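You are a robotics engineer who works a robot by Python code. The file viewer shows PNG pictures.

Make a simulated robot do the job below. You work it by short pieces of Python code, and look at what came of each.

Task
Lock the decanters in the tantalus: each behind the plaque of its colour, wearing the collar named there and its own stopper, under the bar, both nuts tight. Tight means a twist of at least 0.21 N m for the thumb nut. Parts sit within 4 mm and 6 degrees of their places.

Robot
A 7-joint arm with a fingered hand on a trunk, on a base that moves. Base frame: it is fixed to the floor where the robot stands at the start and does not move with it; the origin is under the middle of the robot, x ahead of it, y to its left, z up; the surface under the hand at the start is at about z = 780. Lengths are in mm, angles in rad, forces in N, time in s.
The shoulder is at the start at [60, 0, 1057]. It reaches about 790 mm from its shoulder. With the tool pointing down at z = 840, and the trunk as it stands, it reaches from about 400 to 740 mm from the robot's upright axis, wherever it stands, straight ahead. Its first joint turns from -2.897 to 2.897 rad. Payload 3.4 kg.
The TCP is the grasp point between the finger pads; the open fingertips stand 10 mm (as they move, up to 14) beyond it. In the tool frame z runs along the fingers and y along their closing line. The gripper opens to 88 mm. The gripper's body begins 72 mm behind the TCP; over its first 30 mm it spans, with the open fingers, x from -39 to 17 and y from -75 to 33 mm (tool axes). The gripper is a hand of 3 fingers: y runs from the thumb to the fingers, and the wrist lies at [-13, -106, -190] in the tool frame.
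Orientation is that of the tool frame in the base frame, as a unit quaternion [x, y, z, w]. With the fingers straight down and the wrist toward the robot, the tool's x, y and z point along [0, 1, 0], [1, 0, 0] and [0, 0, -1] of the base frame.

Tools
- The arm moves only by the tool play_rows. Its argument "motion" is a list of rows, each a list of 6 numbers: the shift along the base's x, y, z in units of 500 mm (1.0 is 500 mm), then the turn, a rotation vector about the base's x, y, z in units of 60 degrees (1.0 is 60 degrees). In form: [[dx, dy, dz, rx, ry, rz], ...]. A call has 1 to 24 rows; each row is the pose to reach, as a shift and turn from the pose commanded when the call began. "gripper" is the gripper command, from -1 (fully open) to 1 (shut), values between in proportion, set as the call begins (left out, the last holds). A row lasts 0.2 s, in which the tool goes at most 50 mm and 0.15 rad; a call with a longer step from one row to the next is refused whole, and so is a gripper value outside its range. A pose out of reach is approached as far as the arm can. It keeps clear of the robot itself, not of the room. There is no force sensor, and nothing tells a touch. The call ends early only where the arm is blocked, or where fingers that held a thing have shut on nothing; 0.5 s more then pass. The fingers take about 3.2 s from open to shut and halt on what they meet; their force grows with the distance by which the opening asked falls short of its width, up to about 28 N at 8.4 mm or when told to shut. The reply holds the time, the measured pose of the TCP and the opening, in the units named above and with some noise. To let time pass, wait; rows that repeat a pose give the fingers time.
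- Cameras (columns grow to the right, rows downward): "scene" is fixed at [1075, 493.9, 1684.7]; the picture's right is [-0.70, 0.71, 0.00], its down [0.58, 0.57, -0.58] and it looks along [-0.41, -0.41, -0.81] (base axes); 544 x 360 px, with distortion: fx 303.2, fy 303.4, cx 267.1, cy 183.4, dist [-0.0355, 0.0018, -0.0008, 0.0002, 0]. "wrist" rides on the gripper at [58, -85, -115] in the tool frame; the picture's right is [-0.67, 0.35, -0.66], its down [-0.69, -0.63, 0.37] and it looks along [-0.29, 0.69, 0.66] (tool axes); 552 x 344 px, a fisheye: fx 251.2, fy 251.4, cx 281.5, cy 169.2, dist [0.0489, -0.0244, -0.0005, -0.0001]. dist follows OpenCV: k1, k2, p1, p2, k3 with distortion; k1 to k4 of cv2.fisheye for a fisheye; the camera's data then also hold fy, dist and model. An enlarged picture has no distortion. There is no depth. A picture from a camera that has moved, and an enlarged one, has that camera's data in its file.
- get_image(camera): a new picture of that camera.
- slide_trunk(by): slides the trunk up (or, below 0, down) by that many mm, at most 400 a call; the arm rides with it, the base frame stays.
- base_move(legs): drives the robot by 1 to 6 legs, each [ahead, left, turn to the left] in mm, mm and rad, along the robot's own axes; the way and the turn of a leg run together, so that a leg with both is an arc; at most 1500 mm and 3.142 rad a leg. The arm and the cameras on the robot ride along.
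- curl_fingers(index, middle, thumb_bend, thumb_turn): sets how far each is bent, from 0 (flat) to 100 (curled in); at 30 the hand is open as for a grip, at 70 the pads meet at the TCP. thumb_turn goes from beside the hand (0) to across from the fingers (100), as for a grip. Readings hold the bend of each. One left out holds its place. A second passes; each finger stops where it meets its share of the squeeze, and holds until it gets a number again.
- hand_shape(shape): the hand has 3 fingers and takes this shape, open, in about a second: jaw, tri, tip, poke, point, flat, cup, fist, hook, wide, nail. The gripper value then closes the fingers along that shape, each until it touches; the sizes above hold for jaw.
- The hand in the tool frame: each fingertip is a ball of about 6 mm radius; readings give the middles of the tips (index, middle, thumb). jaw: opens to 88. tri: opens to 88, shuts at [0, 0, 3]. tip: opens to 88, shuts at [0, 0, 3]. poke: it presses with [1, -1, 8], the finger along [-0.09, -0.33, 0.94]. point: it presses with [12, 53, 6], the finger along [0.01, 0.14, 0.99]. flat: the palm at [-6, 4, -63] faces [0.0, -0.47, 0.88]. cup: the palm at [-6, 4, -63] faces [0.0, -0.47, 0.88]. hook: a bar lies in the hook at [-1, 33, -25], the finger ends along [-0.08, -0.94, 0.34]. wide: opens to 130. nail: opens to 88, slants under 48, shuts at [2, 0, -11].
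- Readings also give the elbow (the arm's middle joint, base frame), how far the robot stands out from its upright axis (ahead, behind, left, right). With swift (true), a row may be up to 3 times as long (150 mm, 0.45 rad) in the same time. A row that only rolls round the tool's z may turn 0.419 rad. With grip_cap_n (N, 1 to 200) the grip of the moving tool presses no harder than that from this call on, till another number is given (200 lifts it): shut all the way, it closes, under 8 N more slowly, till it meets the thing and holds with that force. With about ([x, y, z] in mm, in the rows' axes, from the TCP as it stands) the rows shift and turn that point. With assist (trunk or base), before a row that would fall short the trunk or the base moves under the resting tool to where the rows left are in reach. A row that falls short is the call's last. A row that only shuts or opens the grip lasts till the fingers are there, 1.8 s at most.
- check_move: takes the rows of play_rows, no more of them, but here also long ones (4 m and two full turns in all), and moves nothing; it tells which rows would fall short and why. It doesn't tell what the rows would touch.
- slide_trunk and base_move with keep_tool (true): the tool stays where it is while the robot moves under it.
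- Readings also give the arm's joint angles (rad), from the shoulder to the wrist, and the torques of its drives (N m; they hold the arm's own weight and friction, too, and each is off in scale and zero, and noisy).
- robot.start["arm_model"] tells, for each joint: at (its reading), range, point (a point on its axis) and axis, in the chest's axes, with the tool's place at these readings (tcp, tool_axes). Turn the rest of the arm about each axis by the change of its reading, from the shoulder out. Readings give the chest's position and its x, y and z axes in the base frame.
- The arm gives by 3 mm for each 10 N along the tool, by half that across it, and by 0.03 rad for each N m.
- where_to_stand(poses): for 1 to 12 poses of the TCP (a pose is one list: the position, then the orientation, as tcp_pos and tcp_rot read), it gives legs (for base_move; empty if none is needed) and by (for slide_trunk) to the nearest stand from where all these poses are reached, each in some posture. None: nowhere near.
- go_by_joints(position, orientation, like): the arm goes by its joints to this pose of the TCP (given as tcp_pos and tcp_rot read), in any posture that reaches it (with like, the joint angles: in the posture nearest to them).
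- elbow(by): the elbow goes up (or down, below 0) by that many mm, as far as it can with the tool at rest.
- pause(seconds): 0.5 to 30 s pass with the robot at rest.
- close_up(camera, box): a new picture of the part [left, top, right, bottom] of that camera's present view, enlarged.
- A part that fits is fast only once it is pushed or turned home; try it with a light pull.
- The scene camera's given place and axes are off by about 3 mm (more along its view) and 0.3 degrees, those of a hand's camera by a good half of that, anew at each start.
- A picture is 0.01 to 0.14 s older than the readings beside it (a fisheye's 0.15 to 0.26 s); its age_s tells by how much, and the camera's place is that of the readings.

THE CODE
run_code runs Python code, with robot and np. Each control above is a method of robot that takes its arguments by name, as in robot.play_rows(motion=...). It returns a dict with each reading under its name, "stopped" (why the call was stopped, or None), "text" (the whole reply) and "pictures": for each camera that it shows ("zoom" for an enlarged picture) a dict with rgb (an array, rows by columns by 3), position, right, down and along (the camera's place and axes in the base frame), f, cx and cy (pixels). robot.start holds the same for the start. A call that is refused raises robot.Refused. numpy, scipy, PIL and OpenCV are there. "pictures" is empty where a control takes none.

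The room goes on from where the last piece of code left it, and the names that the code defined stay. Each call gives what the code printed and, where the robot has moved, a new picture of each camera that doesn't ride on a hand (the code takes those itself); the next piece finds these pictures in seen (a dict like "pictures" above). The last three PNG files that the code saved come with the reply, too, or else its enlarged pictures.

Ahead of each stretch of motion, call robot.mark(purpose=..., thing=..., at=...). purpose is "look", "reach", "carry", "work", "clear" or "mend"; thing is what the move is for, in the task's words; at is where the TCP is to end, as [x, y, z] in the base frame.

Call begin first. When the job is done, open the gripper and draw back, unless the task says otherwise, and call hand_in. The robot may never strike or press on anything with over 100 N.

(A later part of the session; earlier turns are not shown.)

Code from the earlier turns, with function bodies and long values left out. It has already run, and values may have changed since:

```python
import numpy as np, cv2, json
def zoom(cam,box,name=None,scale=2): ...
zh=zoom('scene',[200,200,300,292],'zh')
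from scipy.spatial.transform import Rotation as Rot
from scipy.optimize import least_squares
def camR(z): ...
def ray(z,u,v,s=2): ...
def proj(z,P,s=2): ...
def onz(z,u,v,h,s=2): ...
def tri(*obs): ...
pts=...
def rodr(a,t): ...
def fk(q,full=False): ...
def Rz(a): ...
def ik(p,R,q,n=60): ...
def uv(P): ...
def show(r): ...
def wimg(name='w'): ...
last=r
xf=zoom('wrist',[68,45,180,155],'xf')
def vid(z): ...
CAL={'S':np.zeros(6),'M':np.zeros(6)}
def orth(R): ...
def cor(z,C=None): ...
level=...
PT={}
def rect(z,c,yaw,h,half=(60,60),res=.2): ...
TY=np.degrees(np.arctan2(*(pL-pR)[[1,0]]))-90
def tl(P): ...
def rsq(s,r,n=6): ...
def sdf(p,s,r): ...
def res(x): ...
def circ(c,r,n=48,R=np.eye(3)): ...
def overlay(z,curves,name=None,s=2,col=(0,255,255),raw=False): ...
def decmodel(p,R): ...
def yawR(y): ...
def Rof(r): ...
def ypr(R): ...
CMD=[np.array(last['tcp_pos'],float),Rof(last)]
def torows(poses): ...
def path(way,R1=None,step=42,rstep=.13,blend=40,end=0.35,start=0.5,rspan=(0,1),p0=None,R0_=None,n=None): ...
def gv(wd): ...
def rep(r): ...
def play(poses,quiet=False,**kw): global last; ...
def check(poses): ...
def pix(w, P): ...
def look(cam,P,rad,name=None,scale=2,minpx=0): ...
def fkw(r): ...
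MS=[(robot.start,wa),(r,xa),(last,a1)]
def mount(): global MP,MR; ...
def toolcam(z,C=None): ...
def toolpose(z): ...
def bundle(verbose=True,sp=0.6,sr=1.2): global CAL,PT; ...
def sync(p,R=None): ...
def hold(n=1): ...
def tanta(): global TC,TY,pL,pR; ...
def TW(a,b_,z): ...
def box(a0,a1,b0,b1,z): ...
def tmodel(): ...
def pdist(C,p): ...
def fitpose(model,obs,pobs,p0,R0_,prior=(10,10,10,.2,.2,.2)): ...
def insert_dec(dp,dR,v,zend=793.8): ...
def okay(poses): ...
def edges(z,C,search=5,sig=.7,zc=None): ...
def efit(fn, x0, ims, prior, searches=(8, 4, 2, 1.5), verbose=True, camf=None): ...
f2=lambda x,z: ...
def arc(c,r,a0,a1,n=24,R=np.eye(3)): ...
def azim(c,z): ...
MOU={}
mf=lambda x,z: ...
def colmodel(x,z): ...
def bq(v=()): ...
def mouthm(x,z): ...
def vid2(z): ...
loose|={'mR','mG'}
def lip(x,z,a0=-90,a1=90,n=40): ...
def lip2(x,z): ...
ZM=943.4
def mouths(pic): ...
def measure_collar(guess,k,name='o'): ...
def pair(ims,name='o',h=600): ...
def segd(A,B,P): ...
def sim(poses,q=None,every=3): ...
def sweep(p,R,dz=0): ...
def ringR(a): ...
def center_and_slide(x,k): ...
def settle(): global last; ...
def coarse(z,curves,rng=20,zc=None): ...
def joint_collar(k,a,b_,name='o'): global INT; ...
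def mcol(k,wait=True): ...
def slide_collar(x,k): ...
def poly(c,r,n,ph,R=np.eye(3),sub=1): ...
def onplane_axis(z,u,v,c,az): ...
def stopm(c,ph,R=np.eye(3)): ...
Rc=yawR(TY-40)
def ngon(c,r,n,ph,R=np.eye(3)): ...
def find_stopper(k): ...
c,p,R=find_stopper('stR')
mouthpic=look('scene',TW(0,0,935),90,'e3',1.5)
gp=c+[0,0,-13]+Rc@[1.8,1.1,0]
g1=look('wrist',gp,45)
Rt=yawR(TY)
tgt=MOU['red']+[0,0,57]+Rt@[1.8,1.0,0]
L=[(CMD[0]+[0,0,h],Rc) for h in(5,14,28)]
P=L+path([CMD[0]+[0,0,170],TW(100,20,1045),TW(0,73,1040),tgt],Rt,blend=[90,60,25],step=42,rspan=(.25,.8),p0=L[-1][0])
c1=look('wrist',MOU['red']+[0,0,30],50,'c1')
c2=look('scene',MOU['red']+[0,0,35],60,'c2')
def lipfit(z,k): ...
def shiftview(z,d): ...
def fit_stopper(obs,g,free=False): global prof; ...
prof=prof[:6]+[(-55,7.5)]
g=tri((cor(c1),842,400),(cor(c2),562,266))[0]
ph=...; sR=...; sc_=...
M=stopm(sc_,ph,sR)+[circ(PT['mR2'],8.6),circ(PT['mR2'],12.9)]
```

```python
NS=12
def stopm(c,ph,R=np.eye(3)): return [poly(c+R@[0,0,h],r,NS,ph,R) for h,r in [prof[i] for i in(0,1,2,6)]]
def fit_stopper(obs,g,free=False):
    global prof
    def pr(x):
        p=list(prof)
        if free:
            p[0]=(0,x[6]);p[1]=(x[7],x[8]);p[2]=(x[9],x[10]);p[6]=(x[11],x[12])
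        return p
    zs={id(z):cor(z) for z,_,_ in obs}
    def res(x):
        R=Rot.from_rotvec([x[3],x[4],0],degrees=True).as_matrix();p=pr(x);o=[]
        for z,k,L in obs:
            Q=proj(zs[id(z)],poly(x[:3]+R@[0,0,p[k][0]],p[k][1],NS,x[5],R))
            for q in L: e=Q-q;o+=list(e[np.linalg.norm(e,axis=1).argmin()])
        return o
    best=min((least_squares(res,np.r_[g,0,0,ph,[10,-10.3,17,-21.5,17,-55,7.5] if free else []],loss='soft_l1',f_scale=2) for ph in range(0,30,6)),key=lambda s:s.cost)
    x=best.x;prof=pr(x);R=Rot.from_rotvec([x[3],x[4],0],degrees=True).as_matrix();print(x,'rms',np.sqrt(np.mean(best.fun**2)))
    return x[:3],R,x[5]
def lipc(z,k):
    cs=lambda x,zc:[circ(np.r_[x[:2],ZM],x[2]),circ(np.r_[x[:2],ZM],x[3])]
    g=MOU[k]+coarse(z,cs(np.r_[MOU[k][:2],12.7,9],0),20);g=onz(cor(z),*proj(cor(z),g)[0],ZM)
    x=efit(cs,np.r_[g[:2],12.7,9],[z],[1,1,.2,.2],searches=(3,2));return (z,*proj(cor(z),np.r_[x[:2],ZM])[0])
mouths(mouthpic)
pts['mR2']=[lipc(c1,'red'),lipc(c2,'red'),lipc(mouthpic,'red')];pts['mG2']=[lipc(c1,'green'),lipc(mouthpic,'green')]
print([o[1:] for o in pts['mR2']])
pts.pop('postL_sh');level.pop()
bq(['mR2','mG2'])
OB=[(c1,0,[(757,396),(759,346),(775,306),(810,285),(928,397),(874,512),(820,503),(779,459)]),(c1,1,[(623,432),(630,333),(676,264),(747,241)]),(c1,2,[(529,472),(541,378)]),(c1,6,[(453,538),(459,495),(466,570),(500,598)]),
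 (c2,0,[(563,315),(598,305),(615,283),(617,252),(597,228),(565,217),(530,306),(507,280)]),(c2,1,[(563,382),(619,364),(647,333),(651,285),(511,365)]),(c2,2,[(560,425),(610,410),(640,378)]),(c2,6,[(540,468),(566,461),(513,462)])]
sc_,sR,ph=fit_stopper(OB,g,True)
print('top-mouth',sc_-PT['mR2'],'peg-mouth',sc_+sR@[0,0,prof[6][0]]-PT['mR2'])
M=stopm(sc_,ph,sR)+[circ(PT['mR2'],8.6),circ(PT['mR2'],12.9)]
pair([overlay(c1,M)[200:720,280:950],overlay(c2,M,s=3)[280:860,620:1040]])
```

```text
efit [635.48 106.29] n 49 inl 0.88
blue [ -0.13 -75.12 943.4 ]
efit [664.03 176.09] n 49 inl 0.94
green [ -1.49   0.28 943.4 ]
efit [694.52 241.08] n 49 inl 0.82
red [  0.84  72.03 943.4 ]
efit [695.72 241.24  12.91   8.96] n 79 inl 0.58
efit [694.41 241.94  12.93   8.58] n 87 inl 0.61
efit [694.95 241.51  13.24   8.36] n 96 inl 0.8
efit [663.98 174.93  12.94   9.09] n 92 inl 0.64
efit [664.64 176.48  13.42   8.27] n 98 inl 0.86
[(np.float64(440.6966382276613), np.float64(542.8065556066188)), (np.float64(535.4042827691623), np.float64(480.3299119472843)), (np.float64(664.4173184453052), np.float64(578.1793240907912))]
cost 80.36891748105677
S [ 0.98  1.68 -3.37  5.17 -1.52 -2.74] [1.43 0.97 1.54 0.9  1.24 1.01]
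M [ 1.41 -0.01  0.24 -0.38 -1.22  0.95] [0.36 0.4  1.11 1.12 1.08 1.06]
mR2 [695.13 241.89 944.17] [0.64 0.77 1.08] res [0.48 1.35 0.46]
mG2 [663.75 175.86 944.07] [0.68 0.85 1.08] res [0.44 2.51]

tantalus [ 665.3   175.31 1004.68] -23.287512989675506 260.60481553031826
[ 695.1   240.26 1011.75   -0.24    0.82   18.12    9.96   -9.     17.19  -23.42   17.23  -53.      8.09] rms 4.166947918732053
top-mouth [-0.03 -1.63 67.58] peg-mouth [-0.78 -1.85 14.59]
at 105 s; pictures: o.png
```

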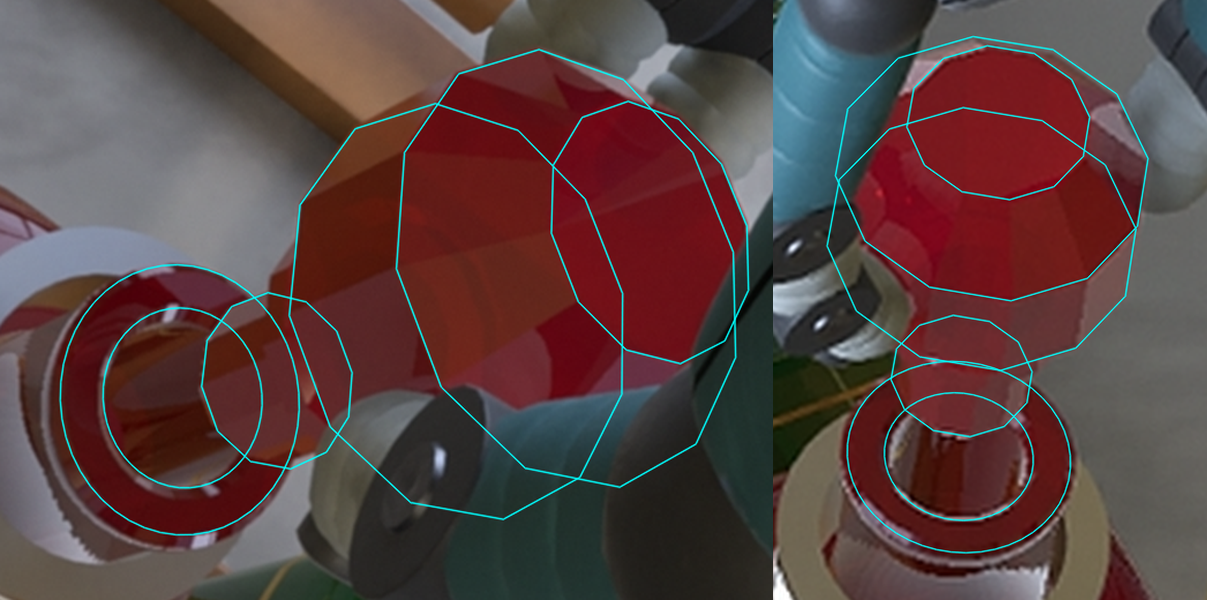

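```python
pts.pop('mG2');level[-1].remove('mG2')
e=PT['mR2']-(sc_+sR@[0,0,-53]);gap=-e[2];p0=CMD[0]+[e[0]-.1,e[1]-.15,0]
play([(p0+[0,0,z-gap],CMD[1]) for z in (10,5,2,-1,-5)]);settle()
d1=look('wrist',MOU['red']+[0,0,20],40);d2=look('scene',MOU['red']+[0,0,25],55)
s2=sc_+[e[0],e[1],-5-gap];M=stopm(s2,ph,sR)[:2]
pair([d1['rgb'],overlay(d2,M)[:,250:850]])
```

```text
t 106.6 stop None tcp [698.5, 243.7, 980.4] ypr [-23.51   0.13  -0.19] err [ 1.64 -0.6  -0.41] [ 0.13 -0.19 -0.22] w 26.3 
   q [-1.213, -0.276, -0.749, 2.37, -0.944, 0.557, 1.161] tau [0.26, -3.44, 1.8, -4.77, -0.21, -0.13, 0.03] chest 1055.9 
   tips [[4.8, 17.8, 2.9], [-9.3, 17.9, 3.0], [0.1, -21.4, 2.1]]
at 107 s; pictures: scene, o.png
```

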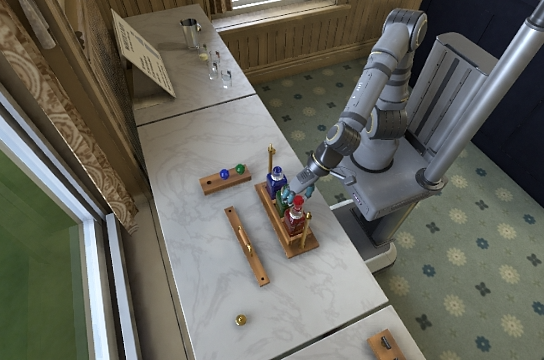

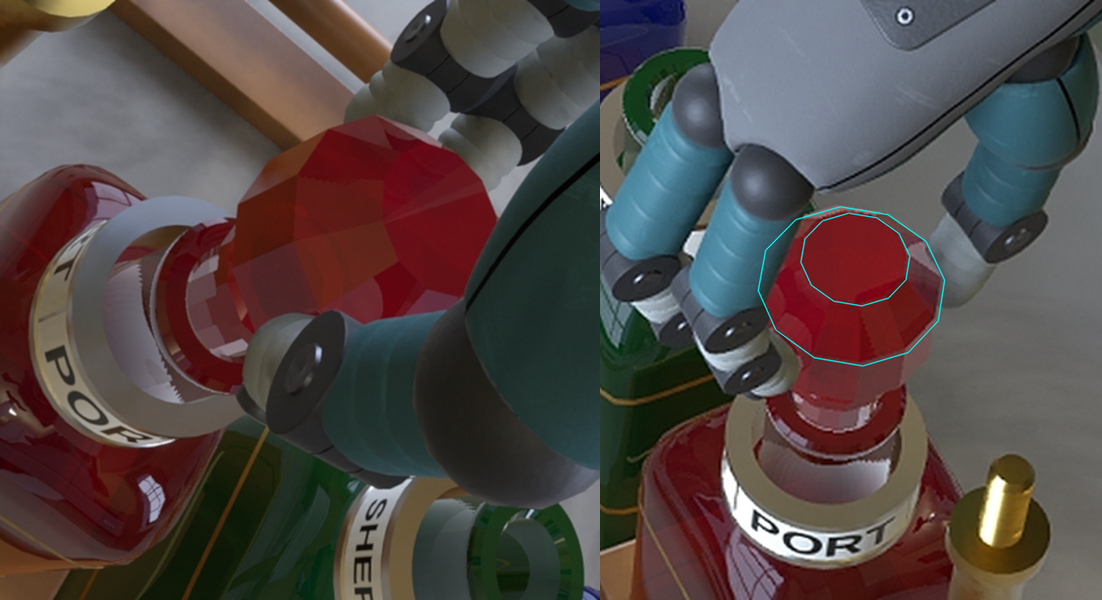

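```python
robot.mark(purpose='work',thing='red stopper',at=(CMD[0]-[0,0,12]).tolist())
p0=CMD[0].copy()
play([(p0-[0,0,z],CMD[1]) for z in (4,8,11,13.5)]);settle();rep(last)
d1=look('wrist',MOU['red']+[0,0,15],40);d2=look('scene',MOU['red']+[0,0,25],55)
s2=PT['mR2']+[0,0,36.5];M=stopm(s2,ph)[:2]
pair([d1['rgb'],overlay(d2,M)[:,250:850]])
```

```text
t 108.3 stop None tcp [697.7, 243.2, 969.3] ypr [-23.41   0.16  -0.03] err [ 0.84 -1.1   1.99] [ 0.16 -0.03 -0.13] w 26.6 
   q [-1.197, -0.239, -0.747, 2.391, -0.969, 0.506, 1.201] tau [-0.29, -3.07, 1.64, -3.73, -0.18, -0.21, 0.06] chest 1055.5 
   tips [[4.8, 17.8, 2.9], [-9.3, 17.9, 3.0], [1.2, -21.7, 1.8]]
t 108.8 stop None tcp [697.6, 243.2, 969.2] ypr [-23.41   0.16  -0.03] err [ 0.74 -1.1   1.89] [ 0.16 -0.03 -0.13] w 26.6 
   q [-1.197, -0.239, -0.747, 2.391, -0.969, 0.506, 1.201] tau [-0.43, -2.99, 1.61, -3.73, -0.14, -0.21, 0.08] chest 1055.5 
   tips [[4.8, 17.8, 2.9], [-9.3, 17.9, 3.0], [1.2, -21.7, 1.8]]
at 109 s; pictures: scene, o.png
```

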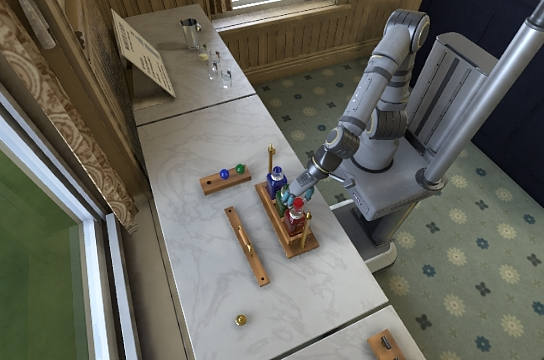

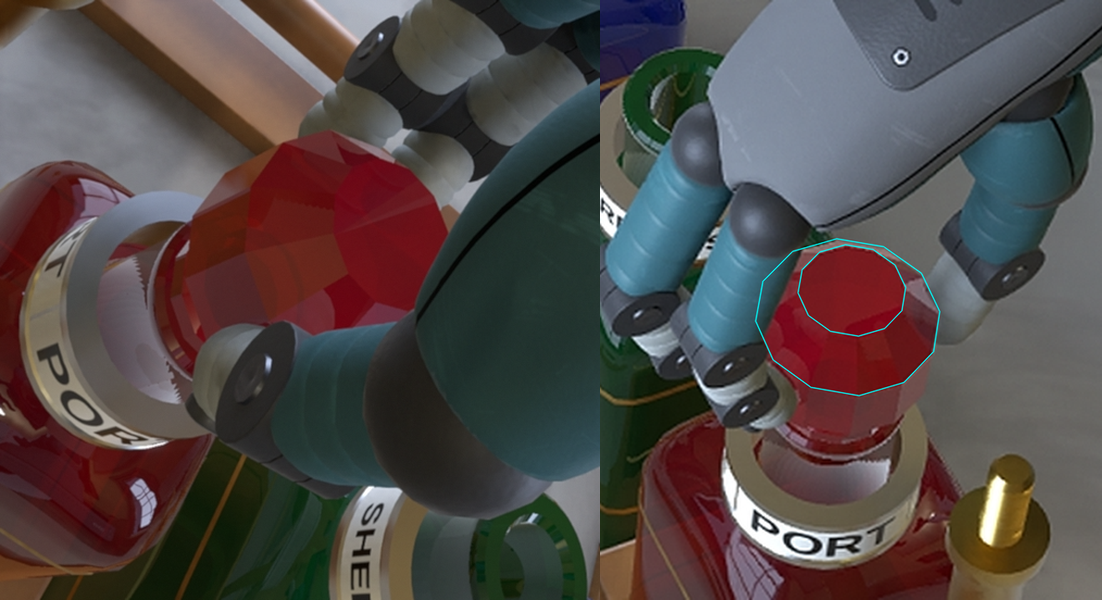

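```python
robot.mark(purpose='clear',thing='red stopper',at=(CMD[0]+[0,0,70]).tolist())
play([(CMD[0]+[0,0,1.5],CMD[1])]*2,gripper=gv(50))
def find_stopper(k):
    e1=look('wrist',PT[k],60);MS.append((last,e1))
    f=lambda x,z:ngon([x[0],x[1],PT[k][2]],10,12,x[2])+ngon([x[0],x[1],PT[k][2]-9],17.2,12,x[2])
    g=PT[k]+coarse(e1,[circ(PT[k],9.8),circ(PT[k]-[0,0,9],17)],25);g=onz(cor(e1),*proj(cor(e1),g)[0],PT[k][2])
    x=efit(f,np.r_[g[:2],8],[e1],[2,2,20],searches=(4,3,2));c=np.r_[x[:2],PT[k][2]]
    overlay(e1,stopm(c,x[2])[:3],'e1',1.3);p,R=toolpose(e1);print('seen-known',c-PT[k],'tool-cmd',p-CMD[0]);return c,p,R
Rc=yawR(TY+40);gp=PT['stB']+[0,0,-13]+Rc@[1.8,1.1,0]
P=path([np.r_[CMD[0][:2],1050],TW(115,-70,1050),np.r_[gp[:2],1040],gp+[0,0,48]],Rc,rspan=(.2,.7),blend=[45,70,70])
sim(P+[(gp,Rc)],every=2);okay(P+[(gp,Rc)])
robot.mark(purpose='reach',thing='blue stopper',at=gp.tolist())
play(P,gripper=gv(50));settle()
c,p,R=find_stopper('stB')
```

```text
t 109.8 stop None tcp [698.5, 243.9, 969.6] ypr [-23.41   0.1    0.06] err [ 1.64 -0.4   0.79] [ 0.1   0.06 -0.13] w 37.1 
   q [-1.199, -0.241, -0.747, 2.388, -0.965, 0.51, 1.196] tau [-0.23, -3.04, 1.37, -4.14, -0.22, -0.14, 0.06] chest 1055.5 
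   tips [[5.5, 24.7, 3.6], [-8.9, 25.2, 4.2], [-0.3, -28.5, 4.0]]
0 [  2.  76. 989.] -23.0 [-1.19 -0.3  -0.71  2.36 -0.92  0.58  1.14] 0.0 elbow [-336.  -96. 1314.] forearm-post [280, 213] hand [205, 92] cam [294, 129]
2 [  17.   56. 1047.] -23.0 [-1.18 -0.39 -0.72  2.22 -0.79  0.75  0.89] 0.0 elbow [-346. -120. 1307.] forearm-post [304, 263] hand [215, 150] cam [298, 172]
4 [  65.   -6. 1050.] -14.0 [-1.33 -0.39 -1.13  2.07 -0.56  0.64  0.31] 0.0 elbow [-328. -131. 1303.] forearm-post [256, 290] hand [182, 205] cam [233, 188]
6 [ 108.  -73. 1049.] -2.0 [-1.65 -0.6  -1.55  1.83 -0.5   0.73 -0.19] 0.0 elbow [-291. -182. 1273.] forearm-post [234, 346] hand [173, 271] cam [178, 241]
8 [ 131. -149. 1044.] 10.0 [-1.77 -0.87 -1.66  1.52 -0.53  0.97 -0.58] 0.0 elbow [-263. -230. 1223.] forearm-post [248, 420] hand [184, 340] cam [158, 319]
10 [ 142. -206.  998.] 17.0 [-1.85 -1.03 -1.78  1.33 -0.52  1.06 -0.86] 0.0 elbow [-241. -248. 1185.] forearm-post [241, 453] hand [186, 383] cam [144, 365]
12 [ 143. -209.  919.] 17.0 [-1.86 -1.12 -1.9   1.41 -0.55  0.89 -0.93] 0.0 elbow [-237. -259. 1161.] forearm-post [196, 434] hand [168, 379] cam [103, 354]
14 [ 143. -209.  878.] 17.0 [-1.88 -1.17 -1.97  1.43 -0.55  0.81 -0.96] 0.0 elbow [-232. -263. 1146.] forearm-post [178, 426] hand [165, 382] cam [98, 352]
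15 [ 143. -209.  830.] 17.0 [-1.91 -1.25 -2.04  1.42 -0.57  0.73 -1.01] 0.0 elbow [-224. -267. 1125.] forearm-post [164, 421] hand [170, 391] cam [98, 352]
t 114.2 stop None tcp [714.7, -75.2, 878.7] ypr [16.35  0.05  0.25] err [ 1.1  -1.73  0.32] [ 0.04  0.25 -0.36] w 50.0 
   q [-1.854, -1.253, -1.869, 1.421, -0.71, 0.864, -0.874] tau [-0.77, 10.32, 6.64, -1.03, 0.29, -0.18, 0.09] chest 1057.0 
   tips [[4.7, 29.9, 4.0], [-8.6, 31.0, 3.0], [-0.2, -32.5, 2.2]]
efit [714.23 -74.58   7.04] n 94 inl 0.82
seen-known [1.16 0.93 0.  ] tool-cmd [1.78 0.35 1.17]
at 115 s; pictures: scene, e1.png
```

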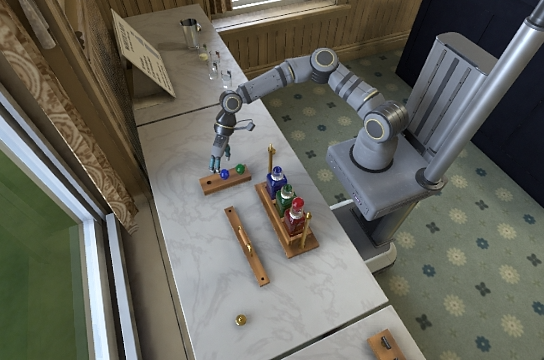

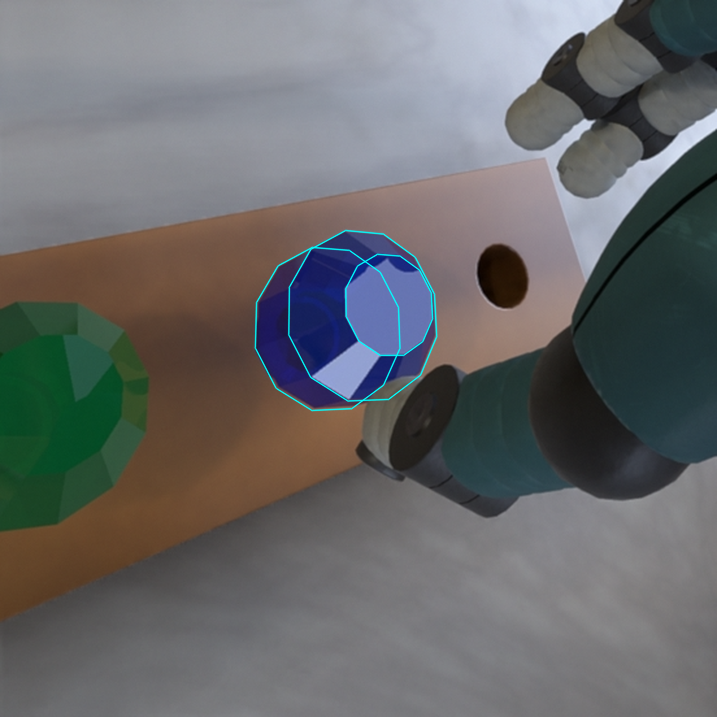

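```python
def stop_edges(x,z):
    R=Rot.from_rotvec([x[3],x[4],0],degrees=True).as_matrix();out=[];az=azim(G0,z)
    for k,lim in((0,181),(1,125),(2,80),(6,70)):
        E=ngon(x[:3]+R@[0,0,prof[k][0]],prof[k][1],12,x[5],R)
        for i in range(12):
            a=(PH0+30*i+15-(az+180)+180)%360-180
            if abs(a)<lim: out.append(E[i])
    return out
def mstop(k,wait=True):
    global G0,PH0
    if wait: settle()
    a=look('wrist',MOU[k]+[0,0,28],45);b_=look('scene',MOU[k]+[0,0,32],60)
    m=MOU[k]
    def stat(d,z):
        az=azim(m,z);return [arc(m+d,12.9,az+60,az+300,30),arc(m+d,9.1,az+90,az+270,20),arc(m+d-[0,0,1.2],13.4,az+130,az+230,14)]
    ds=efit(stat,coarse(b_,stat(np.zeros(3),cor(b_)),3),[b_],[.3,.3,.3],searches=(2,1.5))
    d=efit(stat,coarse(a,stat(np.zeros(3),cor(a)),14),[a],[.3,.3,.3],searches=(3,2))
    p,R=toolpose(a);G0=p+R@[-1.8,-1.1,-13];best=None
    for PH0 in (0,7.5,15,22.5):
        x0=np.r_[G0,0,0,PH0];x0[:3]+=coarse(a,stop_edges(x0,cor(a)),14)
        xw=efit(stop_edges,x0,[a],[1,1,1,3,3,10],searches=(5,3,2),verbose=False)
        zc=cor(a);sc=sum((np.abs(((proj(zc,C,1)-E)*n).sum(1))[ok]<.6).sum() for C in stop_edges(xw,zc) for E,n,ok in [edges(a,C,2)])
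        if best is None or sc>best[0]: best=(sc,xw)
    xw=best[1];PH0=xw[5];print('wrist',best)
    x0=xw-np.r_[d,0,0,0];x0[:3]+=coarse(b_,stop_edges(x0,cor(b_)),12)
    xs=efit(stop_edges,x0,[b_],[.3,.3,.3,1,1,1],searches=(3,2))
    za=cor(a);za['position']=za['position']-d;zb_=cor(b_);zb_['position']=zb_['position']-ds
    P,e=tri((za,*proj(cor(a),xw[:3])[0]),(zb_,*proj(cor(b_),xs[:3])[0]));print('tri',P-m,e)
    def fn(x,z):
        if vid2(z)=='S': return stop_edges(x[:6]+np.r_[ds,0,0,0],z)
        return stop_edges(np.r_[x[:3]+x[6:],x[3:6]],z)+stat(x[6:],z)
    x=efit(fn,np.r_[P,xw[3:6],d],[a,b_],[3,3,3,3,3,5,1.5,1.5,1.5],searches=(4,3,2,1.5))
    sR=Rot.from_rotvec([x[3],x[4],0],degrees=True).as_matrix();peg=x[:3]+sR@[0,0,-53]
    print('top-mouth',x[:3]-m,'peg-mouth',peg-m)
    pair([overlay(a,fn(x,cor(a)))[200:750,250:980],overlay(b_,fn(x,cor(b_))+stat(ds,cor(b_)),s=3)[260:860,600:1040]])
    return x[:3]-m,peg-m
sync(p,R)
gp=c+[0,0,-13]+Rc@[1.8,1.1,0]
play(path([gp],Rc,step=17),gripper=gv(46))
play(hold(),gripper=1,grip_cap_n=10)
assert 20<last['width']<38
Rt=yawR(TY)
tgt=MOU['blue']+[0,0,53]+Rt@[1.8,1.0,0]
L=[(CMD[0]+[0,0,h],Rc) for h in(5,14,28)]
P=L+path([CMD[0]+[0,0,200],TW(75,-90,1050),TW(0,-74,1040),tgt],Rt,blend=[70,50,25],step=42,rspan=(.4,.88),p0=L[-1][0])
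print(len(P));okay(P+[(tgt-[0,0,38],Rt)]);sim(P,every=2)
robot.mark(purpose='carry',thing='blue stopper',at=(tgt-[0,0,30]).tolist())
play(P)
top,peg=mstop('blue')
```

```text
t 116.2 stop None tcp [713.6, -74.5, 830.2] ypr [16.99  0.25 -0.04] err [-1.16 -1.96 -0.18] [ 0.25 -0.04  0.28] w 46.2 
   q [-1.895, -1.286, -2.0, 1.41, -0.625, 0.761, -0.986] tau [-0.42, 10.67, 5.87, -1.04, 0.29, -0.23, 0.02] chest 1057.4 
   tips [[5.0, 29.5, 3.9], [-9.1, 29.5, 2.7], [0.0, -29.9, 3.2]]
t 117.9 stop None tcp [713.6, -74.7, 830.1] ypr [16.83  0.34 -0.11] err [-1.16 -2.16 -0.28] [ 0.34 -0.11  0.12] w 26.6 
   q [-1.895, -1.285, -2.0, 1.41, -0.625, 0.761, -0.986] tau [-0.24, 10.42, 6.34, -1.38, 0.27, -0.19, 0.07] chest 1057.4 
   tips [[4.8, 19.0, 2.9], [-9.4, 18.3, 3.1], [0.1, -22.2, 0.9]]
16
0 [ 143. -208.  835.] 17.0 [-1.91 -1.24 -2.03  1.42 -0.58  0.74 -1.  ] 0.0 elbow [-225. -267. 1127.] forearm-post [164, 420] hand [168, 388] cam [97, 351]
2 [ 143. -208.  858.] 17.0 [-1.9  -1.2  -2.01  1.43 -0.55  0.77 -0.99] 0.0 elbow [-228. -264. 1139.] forearm-post [170, 422] hand [165, 384] cam [97, 351]
4 [ 143. -208.  902.] 17.0 [-1.87 -1.13 -1.94  1.42 -0.53  0.85 -0.95] 0.0 elbow [-234. -260. 1157.] forearm-post [187, 429] hand [165, 379] cam [98, 351]
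6 [ 143. -208.  972.] 17.0 [-1.86 -1.04 -1.84  1.36 -0.5   0.99 -0.89] 0.0 elbow [-240. -250. 1181.] forearm-post [225, 446] hand [179, 380] cam [127, 360]
8 [ 126. -178. 1030.] 11.0 [-1.75 -0.88 -1.72  1.5  -0.47  0.97 -0.7 ] 0.0 elbow [-267. -234. 1219.] forearm-post [248, 437] hand [178, 359] cam [150, 340]
10 [  91. -119. 1045.] -4.0 [-1.49 -0.59 -1.54  1.86 -0.4   0.73 -0.33] 0.0 elbow [-314. -186. 1275.] forearm-post [233, 376] hand [153, 301] cam [160, 272]
12 [  34.  -81. 1045.] -18.0 [-0.86 -0.42 -0.92  2.18 -0.38  0.6   0.04] 0.0 elbow [-374. -125. 1303.] forearm-post [242, 335] hand [131, 255] cam [192, 230]
14 [   1.  -74. 1009.] -23.0 [-0.63 -0.46 -0.71  2.39 -0.49  0.49  0.25] 0.0 elbow [-399. -113. 1302.] forearm-post [225, 309] hand [96, 231] cam [185, 206]
15 [  1. -73. 996.] -23.0 [-0.63 -0.43 -0.72  2.42 -0.49  0.44  0.25] 0.0 elbow [-393. -110. 1305.] forearm-post [214, 301] hand [85, 226] cam [177, 199]
t 122.3 stop None tcp [636.6, 105.1, 995.4] ypr [-23.     0.13  -0.19] err [-0.51 -2.45 -1.  ] [ 0.13 -0.19  0.29] w 25.1 
   q [-0.653, -0.431, -0.756, 2.414, -0.487, 0.436, 0.232] tau [-0.42, -1.53, 1.98, -4.57, -0.03, -0.48, 0.03] chest 1057.4 
   tips [[5.6, 17.5, 4.5], [-9.2, 18.1, 3.9], [-0.2, -21.8, 2.9]]
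efit [ 0.39 -0.12 -0.07] n 64 inl 0.61
efit [ 0.77 -0.98  1.19] n 59 inl 0.49
wrist (np.int64(74), array([ 635.24,  103.3 , 1008.36,   -0.77,    0.67,   -1.74]))
efit [ 634.46  103.88 1007.15   -0.88    1.09   -1.72] n 124 inl 0.84
tri [-1.15 -1.97 64.07] [0.15 0.15]
efit [ 634.21  104.12 1007.43   -0.72    0.92   -1.95    1.09   -0.87    0.87] n 280 inl 0.8
top-mouth [-1.27 -2.18 64.03] peg-mouth [-2.12 -2.85 11.04]
at 123 s; pictures: scene, o.png
```

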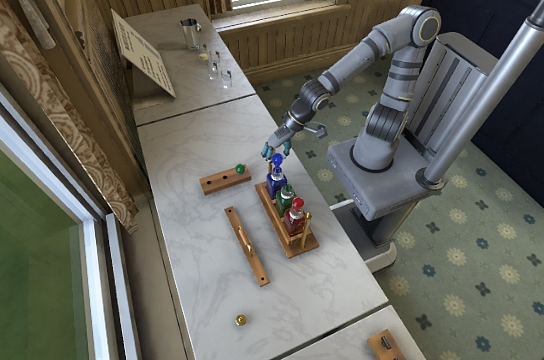

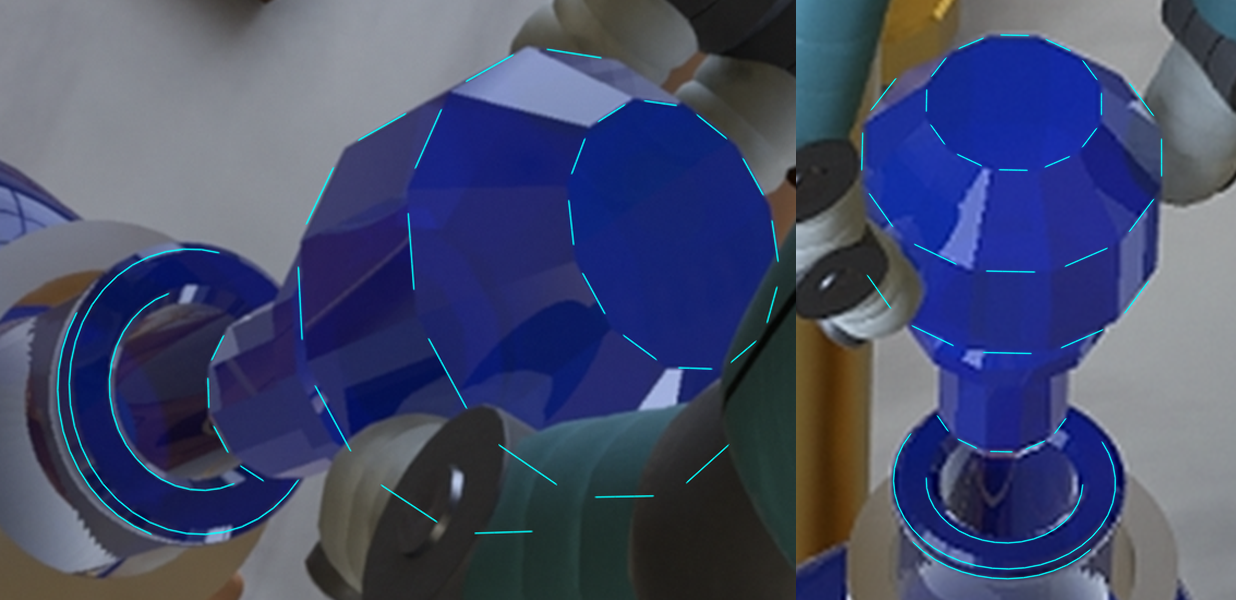

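```python
def start_peg(k,top,peg):
    gap=peg[2];p0=CMD[0]-[peg[0],peg[1],0]
    play([(p0+[0,0,z-gap],CMD[1]) for z in (7,4,2,-1,-5)]);settle()
    d1=look('wrist',MOU[k]+[0,0,20],40);d2=look('scene',MOU[k]+[0,0,25],55)
    s2=MOU[k]+top-peg-[0,0,5]
    pair([d1['rgb'],overlay(d2,[circ(s2,10)])[:,250:850]],h=500)
start_peg('blue',top,peg*[.92,.92,1])
```

```text
t 124.3 stop None tcp [637.4, 109.1, 980.1] ypr [-23.     0.16  -0.03] err [-1.66 -1.07 -0.26] [ 0.16 -0.03  0.29] w 26.1 
   q [-0.653, -0.386, -0.761, 2.443, -0.485, 0.368, 0.248] tau [-0.72, -1.9, 1.79, -4.55, 0.08, -0.52, 0.03] chest 1057.4 
   tips [[5.6, 17.7, 2.8], [-9.2, 18.1, 3.9], [-0.2, -21.8, 2.9]]
at 125 s; pictures: scene, o.png
```

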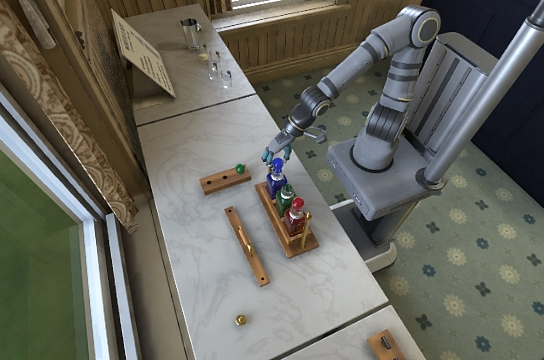

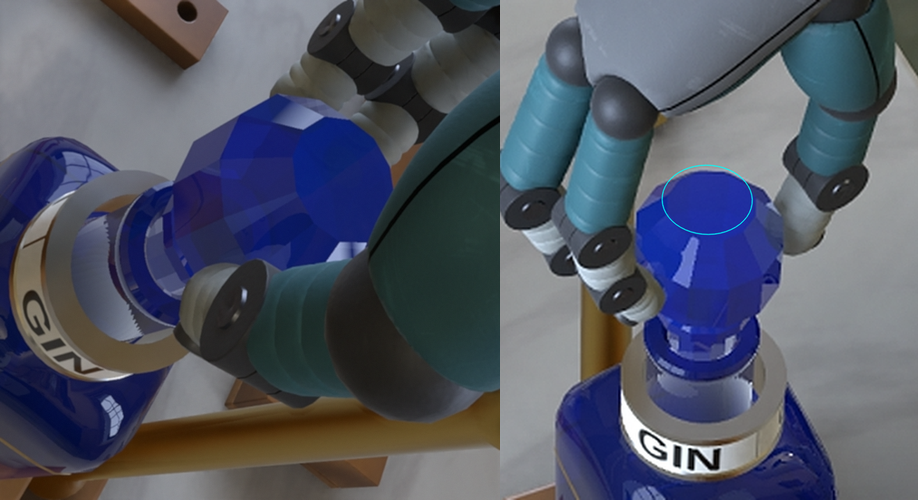

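```python
def home_stopper(k,lean):
    robot.mark(purpose='work',thing=k+' stopper',at=(CMD[0]-[0,0,12]).tolist())
    p0=CMD[0].copy()
    play([(p0-[0,0,z]-np.r_[lean[:2],0]*z/13,CMD[1]) for z in (4,8,11,13)])
    print('tcp above mouth',last['tcp_pos'][2]-ZM);assert last['tcp_pos'][2]-ZM<28.5
    robot.mark(purpose='clear',thing=k+' stopper',at=(CMD[0]+[0,0,70]).tolist())
    play([(CMD[0]+[0,0,1],CMD[1])]*2,gripper=gv(50))
home_stopper('blue',(top-peg)*.6)
sync(CMD[0]+[-1,-1.3,0])
Rc=yawR(TY+45);gp=PT['stG']+[0,0,-13]+Rc@[1.8,1.1,0]
P=path([np.r_[CMD[0][:2],1050],TW(70,-110,1050),np.r_[gp[:2],1040],gp+[0,0,48]],Rc,rspan=(.17,.62),blend=[35,40,50])
sim(P+[(gp,Rc)],every=2);okay(P+[(gp,Rc)])
robot.mark(purpose='reach',thing='green stopper',at=gp.tolist())
play(P,gripper=gv(50));settle()
c,p,R=find_stopper('stG')
e3=look('scene',TW(0,0,950),110,'e3',1.5)
```

```text
t 126.0 stop None tcp [639.2, 108.2, 968.6] ypr [-23.     0.13  -0.19] err [ 0.65 -1.57  1.24] [ 0.13 -0.19  0.29] w 25.8 
   q [-0.668, -0.351, -0.794, 2.459, -0.475, 0.316, 0.234] tau [-0.88, -1.25, 1.64, -2.93, 0.07, -0.31, 0.03] chest 1057.4 
   tips [[5.6, 17.7, 2.8], [-9.2, 18.1, 3.9], [-0.2, -21.8, 2.9]]
tcp above mouth 25.200000000000045
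t 126.9 stop None tcp [637.1, 108.8, 967.8] ypr [-23.     0.16  -0.03] err [-1.45 -0.97 -0.56] [ 0.16 -0.03  0.29] w 34.8 
   q [-0.661, -0.354, -0.789, 2.463, -0.476, 0.318, 0.237] tau [-0.25, -1.98, 1.83, -3.96, -0.05, -0.38, 0.07] chest 1057.3 
   tips [[5.5, 24.6, 4.3], [-9.2, 23.9, 3.5], [-0.4, -26.9, 3.1]]
0 [  1. -72. 982.] -23.0 [-0.63 -0.39 -0.74  2.44 -0.48  0.38  0.25] 0.0 elbow [-386. -105. 1307.] forearm-post [202, 292] hand [74, 221] cam [170, 191]
2 [   3.  -73. 1029.] -23.0 [-0.62 -0.48 -0.68  2.34 -0.46  0.57  0.23] 0.0 elbow [-404. -115. 1300.] forearm-post [242, 322] hand [114, 239] cam [198, 218]
4 [  42.  -95. 1050.] -11.0 [-0.98 -0.43 -1.09  2.1  -0.23  0.64 -0.26] 0.0 elbow [-365. -136. 1300.] forearm-post [242, 356] hand [135, 271] cam [184, 253]
6 [  73. -138. 1047.] 3.0 [-1.41 -0.55 -1.56  1.85 -0.17  0.79 -0.67] 0.0 elbow [-325. -179. 1280.] forearm-post [242, 402] hand [146, 314] cam [160, 301]
8 [  80. -190. 1036.] 18.0 [-1.57 -0.81 -1.68  1.6  -0.31  1.03 -0.92] 0.0 elbow [-302. -231. 1234.] forearm-post [261, 456] hand [157, 358] cam [164, 364]
10 [  83. -211.  988.] 22.0 [-1.62 -0.93 -1.77  1.57 -0.37  1.02 -1.04] 0.0 elbow [-291. -251. 1207.] forearm-post [239, 459] hand [141, 366] cam [141, 374]
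12 [  83. -211.  933.] 22.0 [-1.64 -1.   -1.85  1.64 -0.42  0.9  -1.07] 0.0 elbow [-287. -262. 1189.] forearm-post [203, 441] hand [126, 360] cam [110, 363]
14 [  83. -211.  888.] 22.0 [-1.67 -1.07 -1.93  1.66 -0.46  0.82 -1.1 ] 0.0 elbow [-280. -270. 1171.] forearm-post [180, 431] hand [130, 362] cam [101, 361]
16 [  83. -211.  830.] 22.0 [-1.72 -1.17 -2.03  1.66 -0.5   0.72 -1.15] 0.0 elbow [-269. -278. 1145.] forearm-post [166, 425] hand [146, 372] cam [101, 361]
t 130.7 stop None tcp [660.7, -50.0, 876.8] ypr [21.86 -0.03 -0.25] err [ 2.86  0.81 -1.5 ] [-0.03 -0.25  0.14] w 52.0 
   q [-1.658, -1.161, -1.88, 1.658, -0.586, 0.827, -1.042] tau [-0.54, 8.31, 6.1, -1.41, 0.18, -0.23, 0.07] chest 1056.2 
   tips [[5.4, 30.9, 4.4], [-10.1, 31.1, 2.6], [0.3, -32.5, 2.7]]
efit [658.86 -53.61   7.63] n 94 inl 0.87
seen-known [ 1.37 -0.72  0.  ] tool-cmd [ 1.39 -0.78 -0.4 ]
at 131 s; pictures: scene, e1.png, e3.png
```

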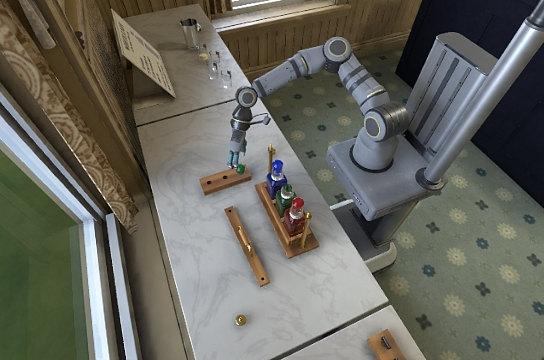

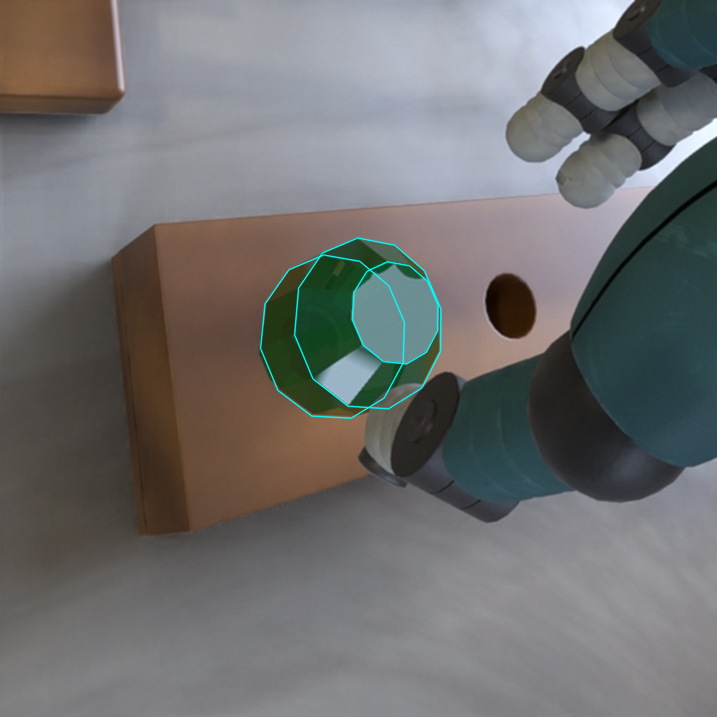

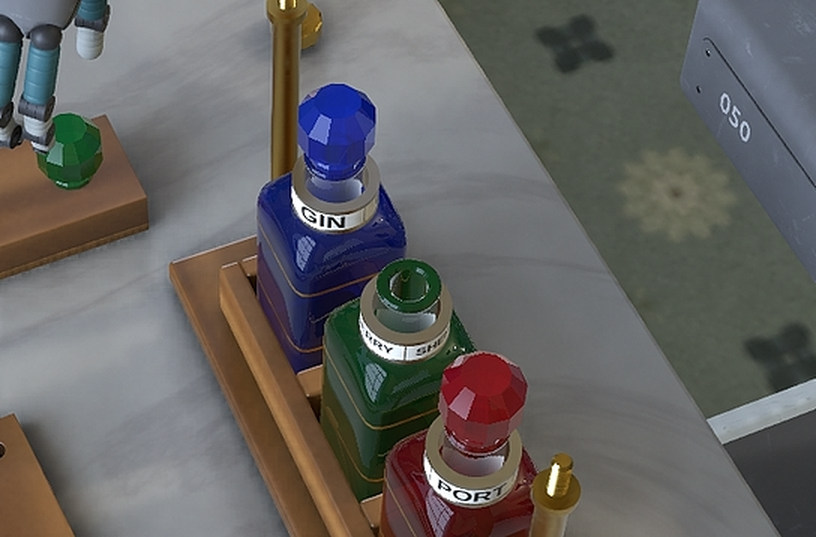

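```python
y=efit(lambda x,z:[circ([x[0],x[1],ZM-.7],13.38)],MOU['green'][:2],[e3],[3,3],searches=(2.5,2,1.5));print(y-MOU['green'][:2]);MOU['green'][:2]=y
sync(p,R)
gp=c+[0,0,-13]+Rc@[1.8,1.1,0]
play(path([gp],Rc,step=17),gripper=gv(46))
play(hold(),gripper=1,grip_cap_n=10)
assert 20<last['width']<38
Rt=yawR(TY)
tgt=MOU['green']+[0,0,53]+Rt@[1.8,1.0,0]
L=[(CMD[0]+[0,0,h],Rc) for h in(5,14,28)]
P=L+path([CMD[0]+[0,0,215],TW(70,-70,1058),TW(0,0,1050),tgt],Rt,blend=[70,50,25],step=42,rspan=(.4,.88),p0=L[-1][0])
print(len(P));okay(P+[(tgt-[0,0,38],Rt)]);sim(P,every=2)
robot.mark(purpose='carry',thing='green stopper',at=(tgt-[0,0,30]).tolist())
play(P)
top,peg=mstop('green')
```

```text
efit [664.04 176.16] n 49 inl 0.94
[0.02 0.06]
t 133.3 stop None tcp [658.7, -50.0, 829.3] ypr [21.76  0.25 -0.03] err [-0.51  1.53 -1.  ] [ 0.25 -0.03  0.05] w 45.9 
   q [-1.691, -1.243, -1.96, 1.651, -0.635, 0.756, -1.07] tau [-0.37, 9.37, 6.08, -0.72, 0.22, -0.2, 0.09] chest 1056.2 
   tips [[5.3, 28.4, 4.1], [-9.8, 29.1, 3.5], [1.1, -31.0, 2.6]]
t 135.1 stop None tcp [658.7, -50.0, 829.1] ypr [21.86  0.25 -0.03] err [-0.51  1.53 -1.2 ] [ 0.25 -0.03  0.14] w 27.3 
   q [-1.693, -1.243, -1.962, 1.651, -0.635, 0.756, -1.07] tau [-0.29, 8.9, 6.44, -1.06, 0.28, -0.13, 0.06] chest 1056.2 
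   tips [[6.3, 18.0, 2.4], [-8.3, 19.2, 2.6], [-0.4, -21.1, 1.8]]
18
0 [  84. -211.  835.] 22.0 [-1.71 -1.18 -2.    1.65 -0.54  0.74 -1.12] 0.0 elbow [-271. -280. 1142.] forearm-post [166, 426] hand [145, 372] cam [101, 361]
2 [  84. -211.  858.] 22.0 [-1.7  -1.12 -1.98  1.66 -0.49  0.77 -1.13] 0.0 elbow [-274. -274. 1158.] forearm-post [171, 427] hand [137, 367] cam [101, 361]
4 [  84. -211.  900.] 22.0 [-1.67 -1.05 -1.91  1.65 -0.45  0.84 -1.1 ] 0.0 elbow [-281. -267. 1176.] forearm-post [186, 434] hand [129, 362] cam [102, 361]
6 [  84. -211.  967.] 22.0 [-1.64 -0.96 -1.8   1.59 -0.39  0.97 -1.05] 0.0 elbow [-289. -255. 1200.] forearm-post [225, 452] hand [134, 363] cam [127, 369]
8 [  82. -193. 1030.] 22.0 [-1.61 -0.86 -1.7   1.56 -0.33  1.08 -0.98] 0.0 elbow [-294. -238. 1224.] forearm-post [261, 460] hand [155, 359] cam [163, 370]
10 [  76. -131. 1052.] 8.0 [-1.46 -0.63 -1.55  1.8  -0.25  0.85 -0.66] 0.0 elbow [-319. -195. 1269.] forearm-post [247, 404] hand [152, 311] cam [165, 305]
12 [  59.  -67. 1056.] -6.0 [-1.12 -0.37 -1.17  2.03 -0.15  0.65 -0.33] 0.0 elbow [-345. -127. 1305.] forearm-post [245, 343] hand [155, 253] cam [194, 239]
14 [  16.  -16. 1052.] -20.0 [-0.64 -0.4  -0.51  2.25 -0.39  0.62  0.3 ] 0.0 elbow [-387.  -99. 1309.] forearm-post [271, 302] hand [165, 203] cam [244, 200]
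16 [  -0.    2. 1008.] -23.0 [-0.54 -0.37 -0.37  2.41 -0.5   0.49  0.53] 0.0 elbow [-388.  -85. 1311.] forearm-post [251, 262] hand [147, 163] cam [239, 162]
17 [ -0.   2. 996.] -23.0 [-0.52 -0.35 -0.36  2.43 -0.52  0.44  0.56] 0.0 elbow [-383.  -81. 1313.] forearm-post [242, 253] hand [141, 157] cam [234, 154]
t 140.0 stop None tcp [663.6, 178.1, 995.9] ypr [-23.16   0.13  -0.19] err [-2.07  0.68 -0.5 ] [ 0.13 -0.19  0.13] w 26.6 
   q [-0.62, -0.368, -0.447, 2.433, -0.581, 0.456, 0.606] tau [-0.35, -3.54, 1.12, -4.66, -0.04, -0.31, 0.04] chest 1056.6 
   tips [[4.4, 17.8, 2.8], [-9.9, 19.1, 2.7], [-0.4, -21.1, 1.8]]
efit [-0.71  0.14  0.23] n 60 inl 0.72
efit [-0.13 -0.56  0.26] n 59 inl 0.54
wrist (np.int64(78), array([ 661.7 ,  173.36, 1009.74,   -0.46,    0.62,   -6.27]))
efit [ 661.68  174.01 1009.46   -0.66    1.01   -6.43] n 119 inl 0.8
tri [-1.92 -2.56 65.52] [0.12 0.12]
efit [ 662.08  173.67 1008.84   -0.48    0.65   -6.49   -0.33   -0.36    0.84] n 272 inl 0.8
top-mouth [-1.96 -2.49 65.44] peg-mouth [-2.57 -2.93 12.44]
at 141 s; pictures: scene, o.png
```

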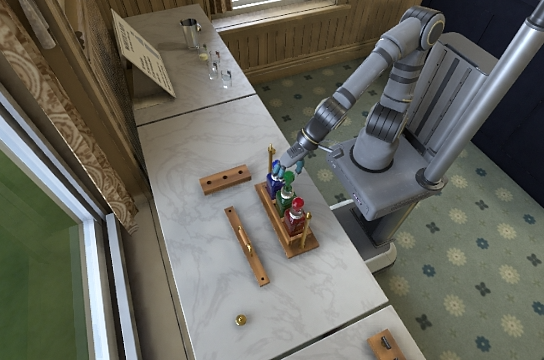

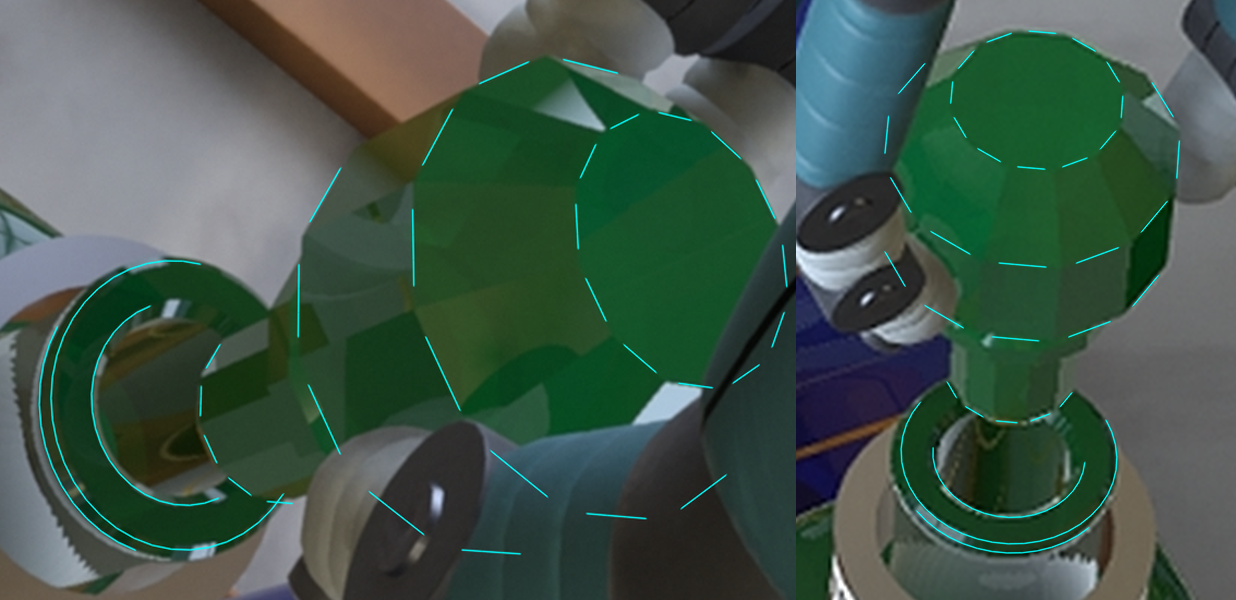

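```python
start_peg('green',top,peg*[.98,.92,1])
```

```text
t 141.9 stop None tcp [668.2, 180.9, 979.3] ypr [-23.16   0.22  -0.13] err [0.01 0.79 0.34] [ 0.22 -0.13  0.13] w 26.6 
   q [-0.599, -0.312, -0.428, 2.454, -0.606, 0.386, 0.651] tau [0.04, -3.32, 1.6, -4.3, -0.16, -0.51, 0.13] chest 1056.6 
   tips [[4.4, 17.8, 2.8], [-8.8, 18.1, 3.1], [0.1, -20.9, 2.2]]
at 142 s; pictures: scene, o.png
```

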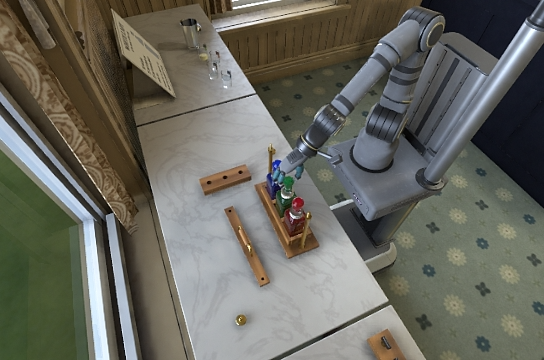

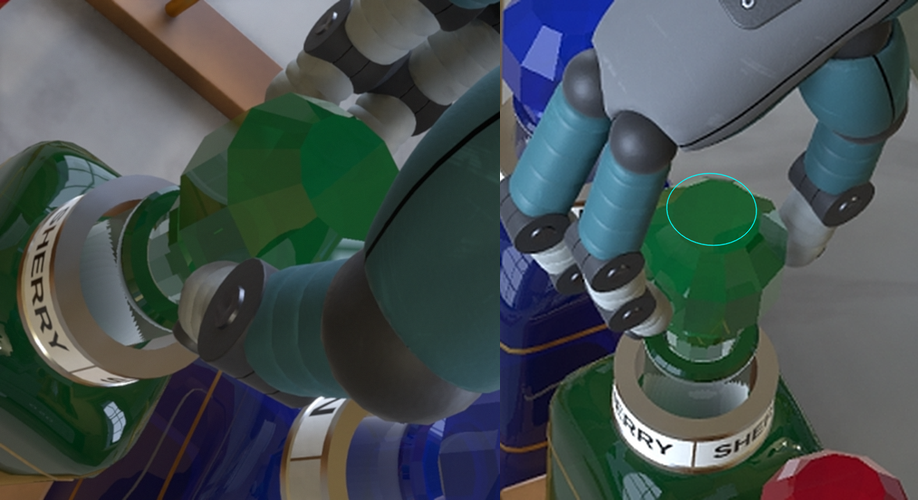

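```python
home_stopper('green',(top-peg)*.8)
hR,hL=PT['barholeR'],PT['barholeL'];BC=(hR+hL)/2;BY=np.degrees(np.arctan2(*(hL-hR)[[1,0]]))-90
print(BC,BY,np.linalg.norm(hL-hR))
def bl(P): return Rz(-BY)@(P-BC)
for k in('bar_nearR','bar_farR','bar_nearL','bar_farL'):print(k,bl(PT[k]))
def onbar(z,u,v):
    o,d=ray(cor(z),u,v);n=Rz(BY)@[1,0,0];return bl(o+d*((BC-o)@n/(d@n)))
print(onbar(xf,764,612),onbar(xf,585,463),onbar(zh,530,347),onbar(zh,476,232))
def line(a,b_,n=12): return np.linspace(np.array(a,float),np.array(b_,float),n)
RX=rodr([1,0,0],np.pi/2)
def barwire(p,R,hh=32,hr=8):
    cs=[circ([0,s*130.2,0],5) for s in(-1,1)]+[np.array([[-15.7,-145.8,z],[15.7,-145.8,z],[15.7,145.8,z],[-15.7,145.8,z],[-15.7,-145.8,z]]) for z in(0,-11.5)]+[circ([0,s*29,hh],hr,R=RX) for s in(-1,1)]
    return [c@R.T+p for c in cs]
pair([overlay(xf,barwire(BC,Rz(BY)))[180:1000],overlay(zh,barwire(BC,Rz(BY)))[:,300:750]],h=800)
```

```text
t 143.4 stop None tcp [667.5, 180.4, 966.8] ypr [-23.     0.13  -0.19] err [-0.2   0.64  0.84] [ 0.13 -0.19  0.29] w 27.0 
   q [-0.574, -0.281, -0.415, 2.477, -0.63, 0.333, 0.682] tau [-0.06, -2.89, 1.58, -3.21, -0.09, -0.33, 0.1] chest 1056.6 
   tips [[4.4, 17.8, 2.8], [-8.8, 18.1, 3.1], [0.1, -20.9, 2.2]]
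tcp above mouth 23.399999999999977
t 144.3 stop None tcp [667.7, 180.5, 966.5] ypr [-23.     0.13  -0.19] err [-0.    0.74 -0.46] [ 0.13 -0.19  0.29] w 35.6 
   q [-0.576, -0.279, -0.415, 2.477, -0.63, 0.333, 0.682] tau [-0.15, -3.45, 1.13, -4.11, -0.11, -0.3, 0.08] chest 1056.5 
   tips [[4.6, 24.2, 3.7], [-10.1, 24.2, 1.9], [-1.6, -25.8, 3.3]]
[832.54 157.98 790.33] -19.322362787379262 260.3037644168671
bar_nearR [ -15.81 -145.75   -0.04]
bar_farR [  15.51 -145.97   -0.18]
bar_nearL [-15.69 145.48  -0.11]
bar_farL [ 16.   145.87  -0.07]
[ -0.   -28.29  40.1 ] [-0.   28.37 40.16] [-0.   26.67 36.55] [  0.   -26.55  41.46]
at 144 s; pictures: scene, o.png
```

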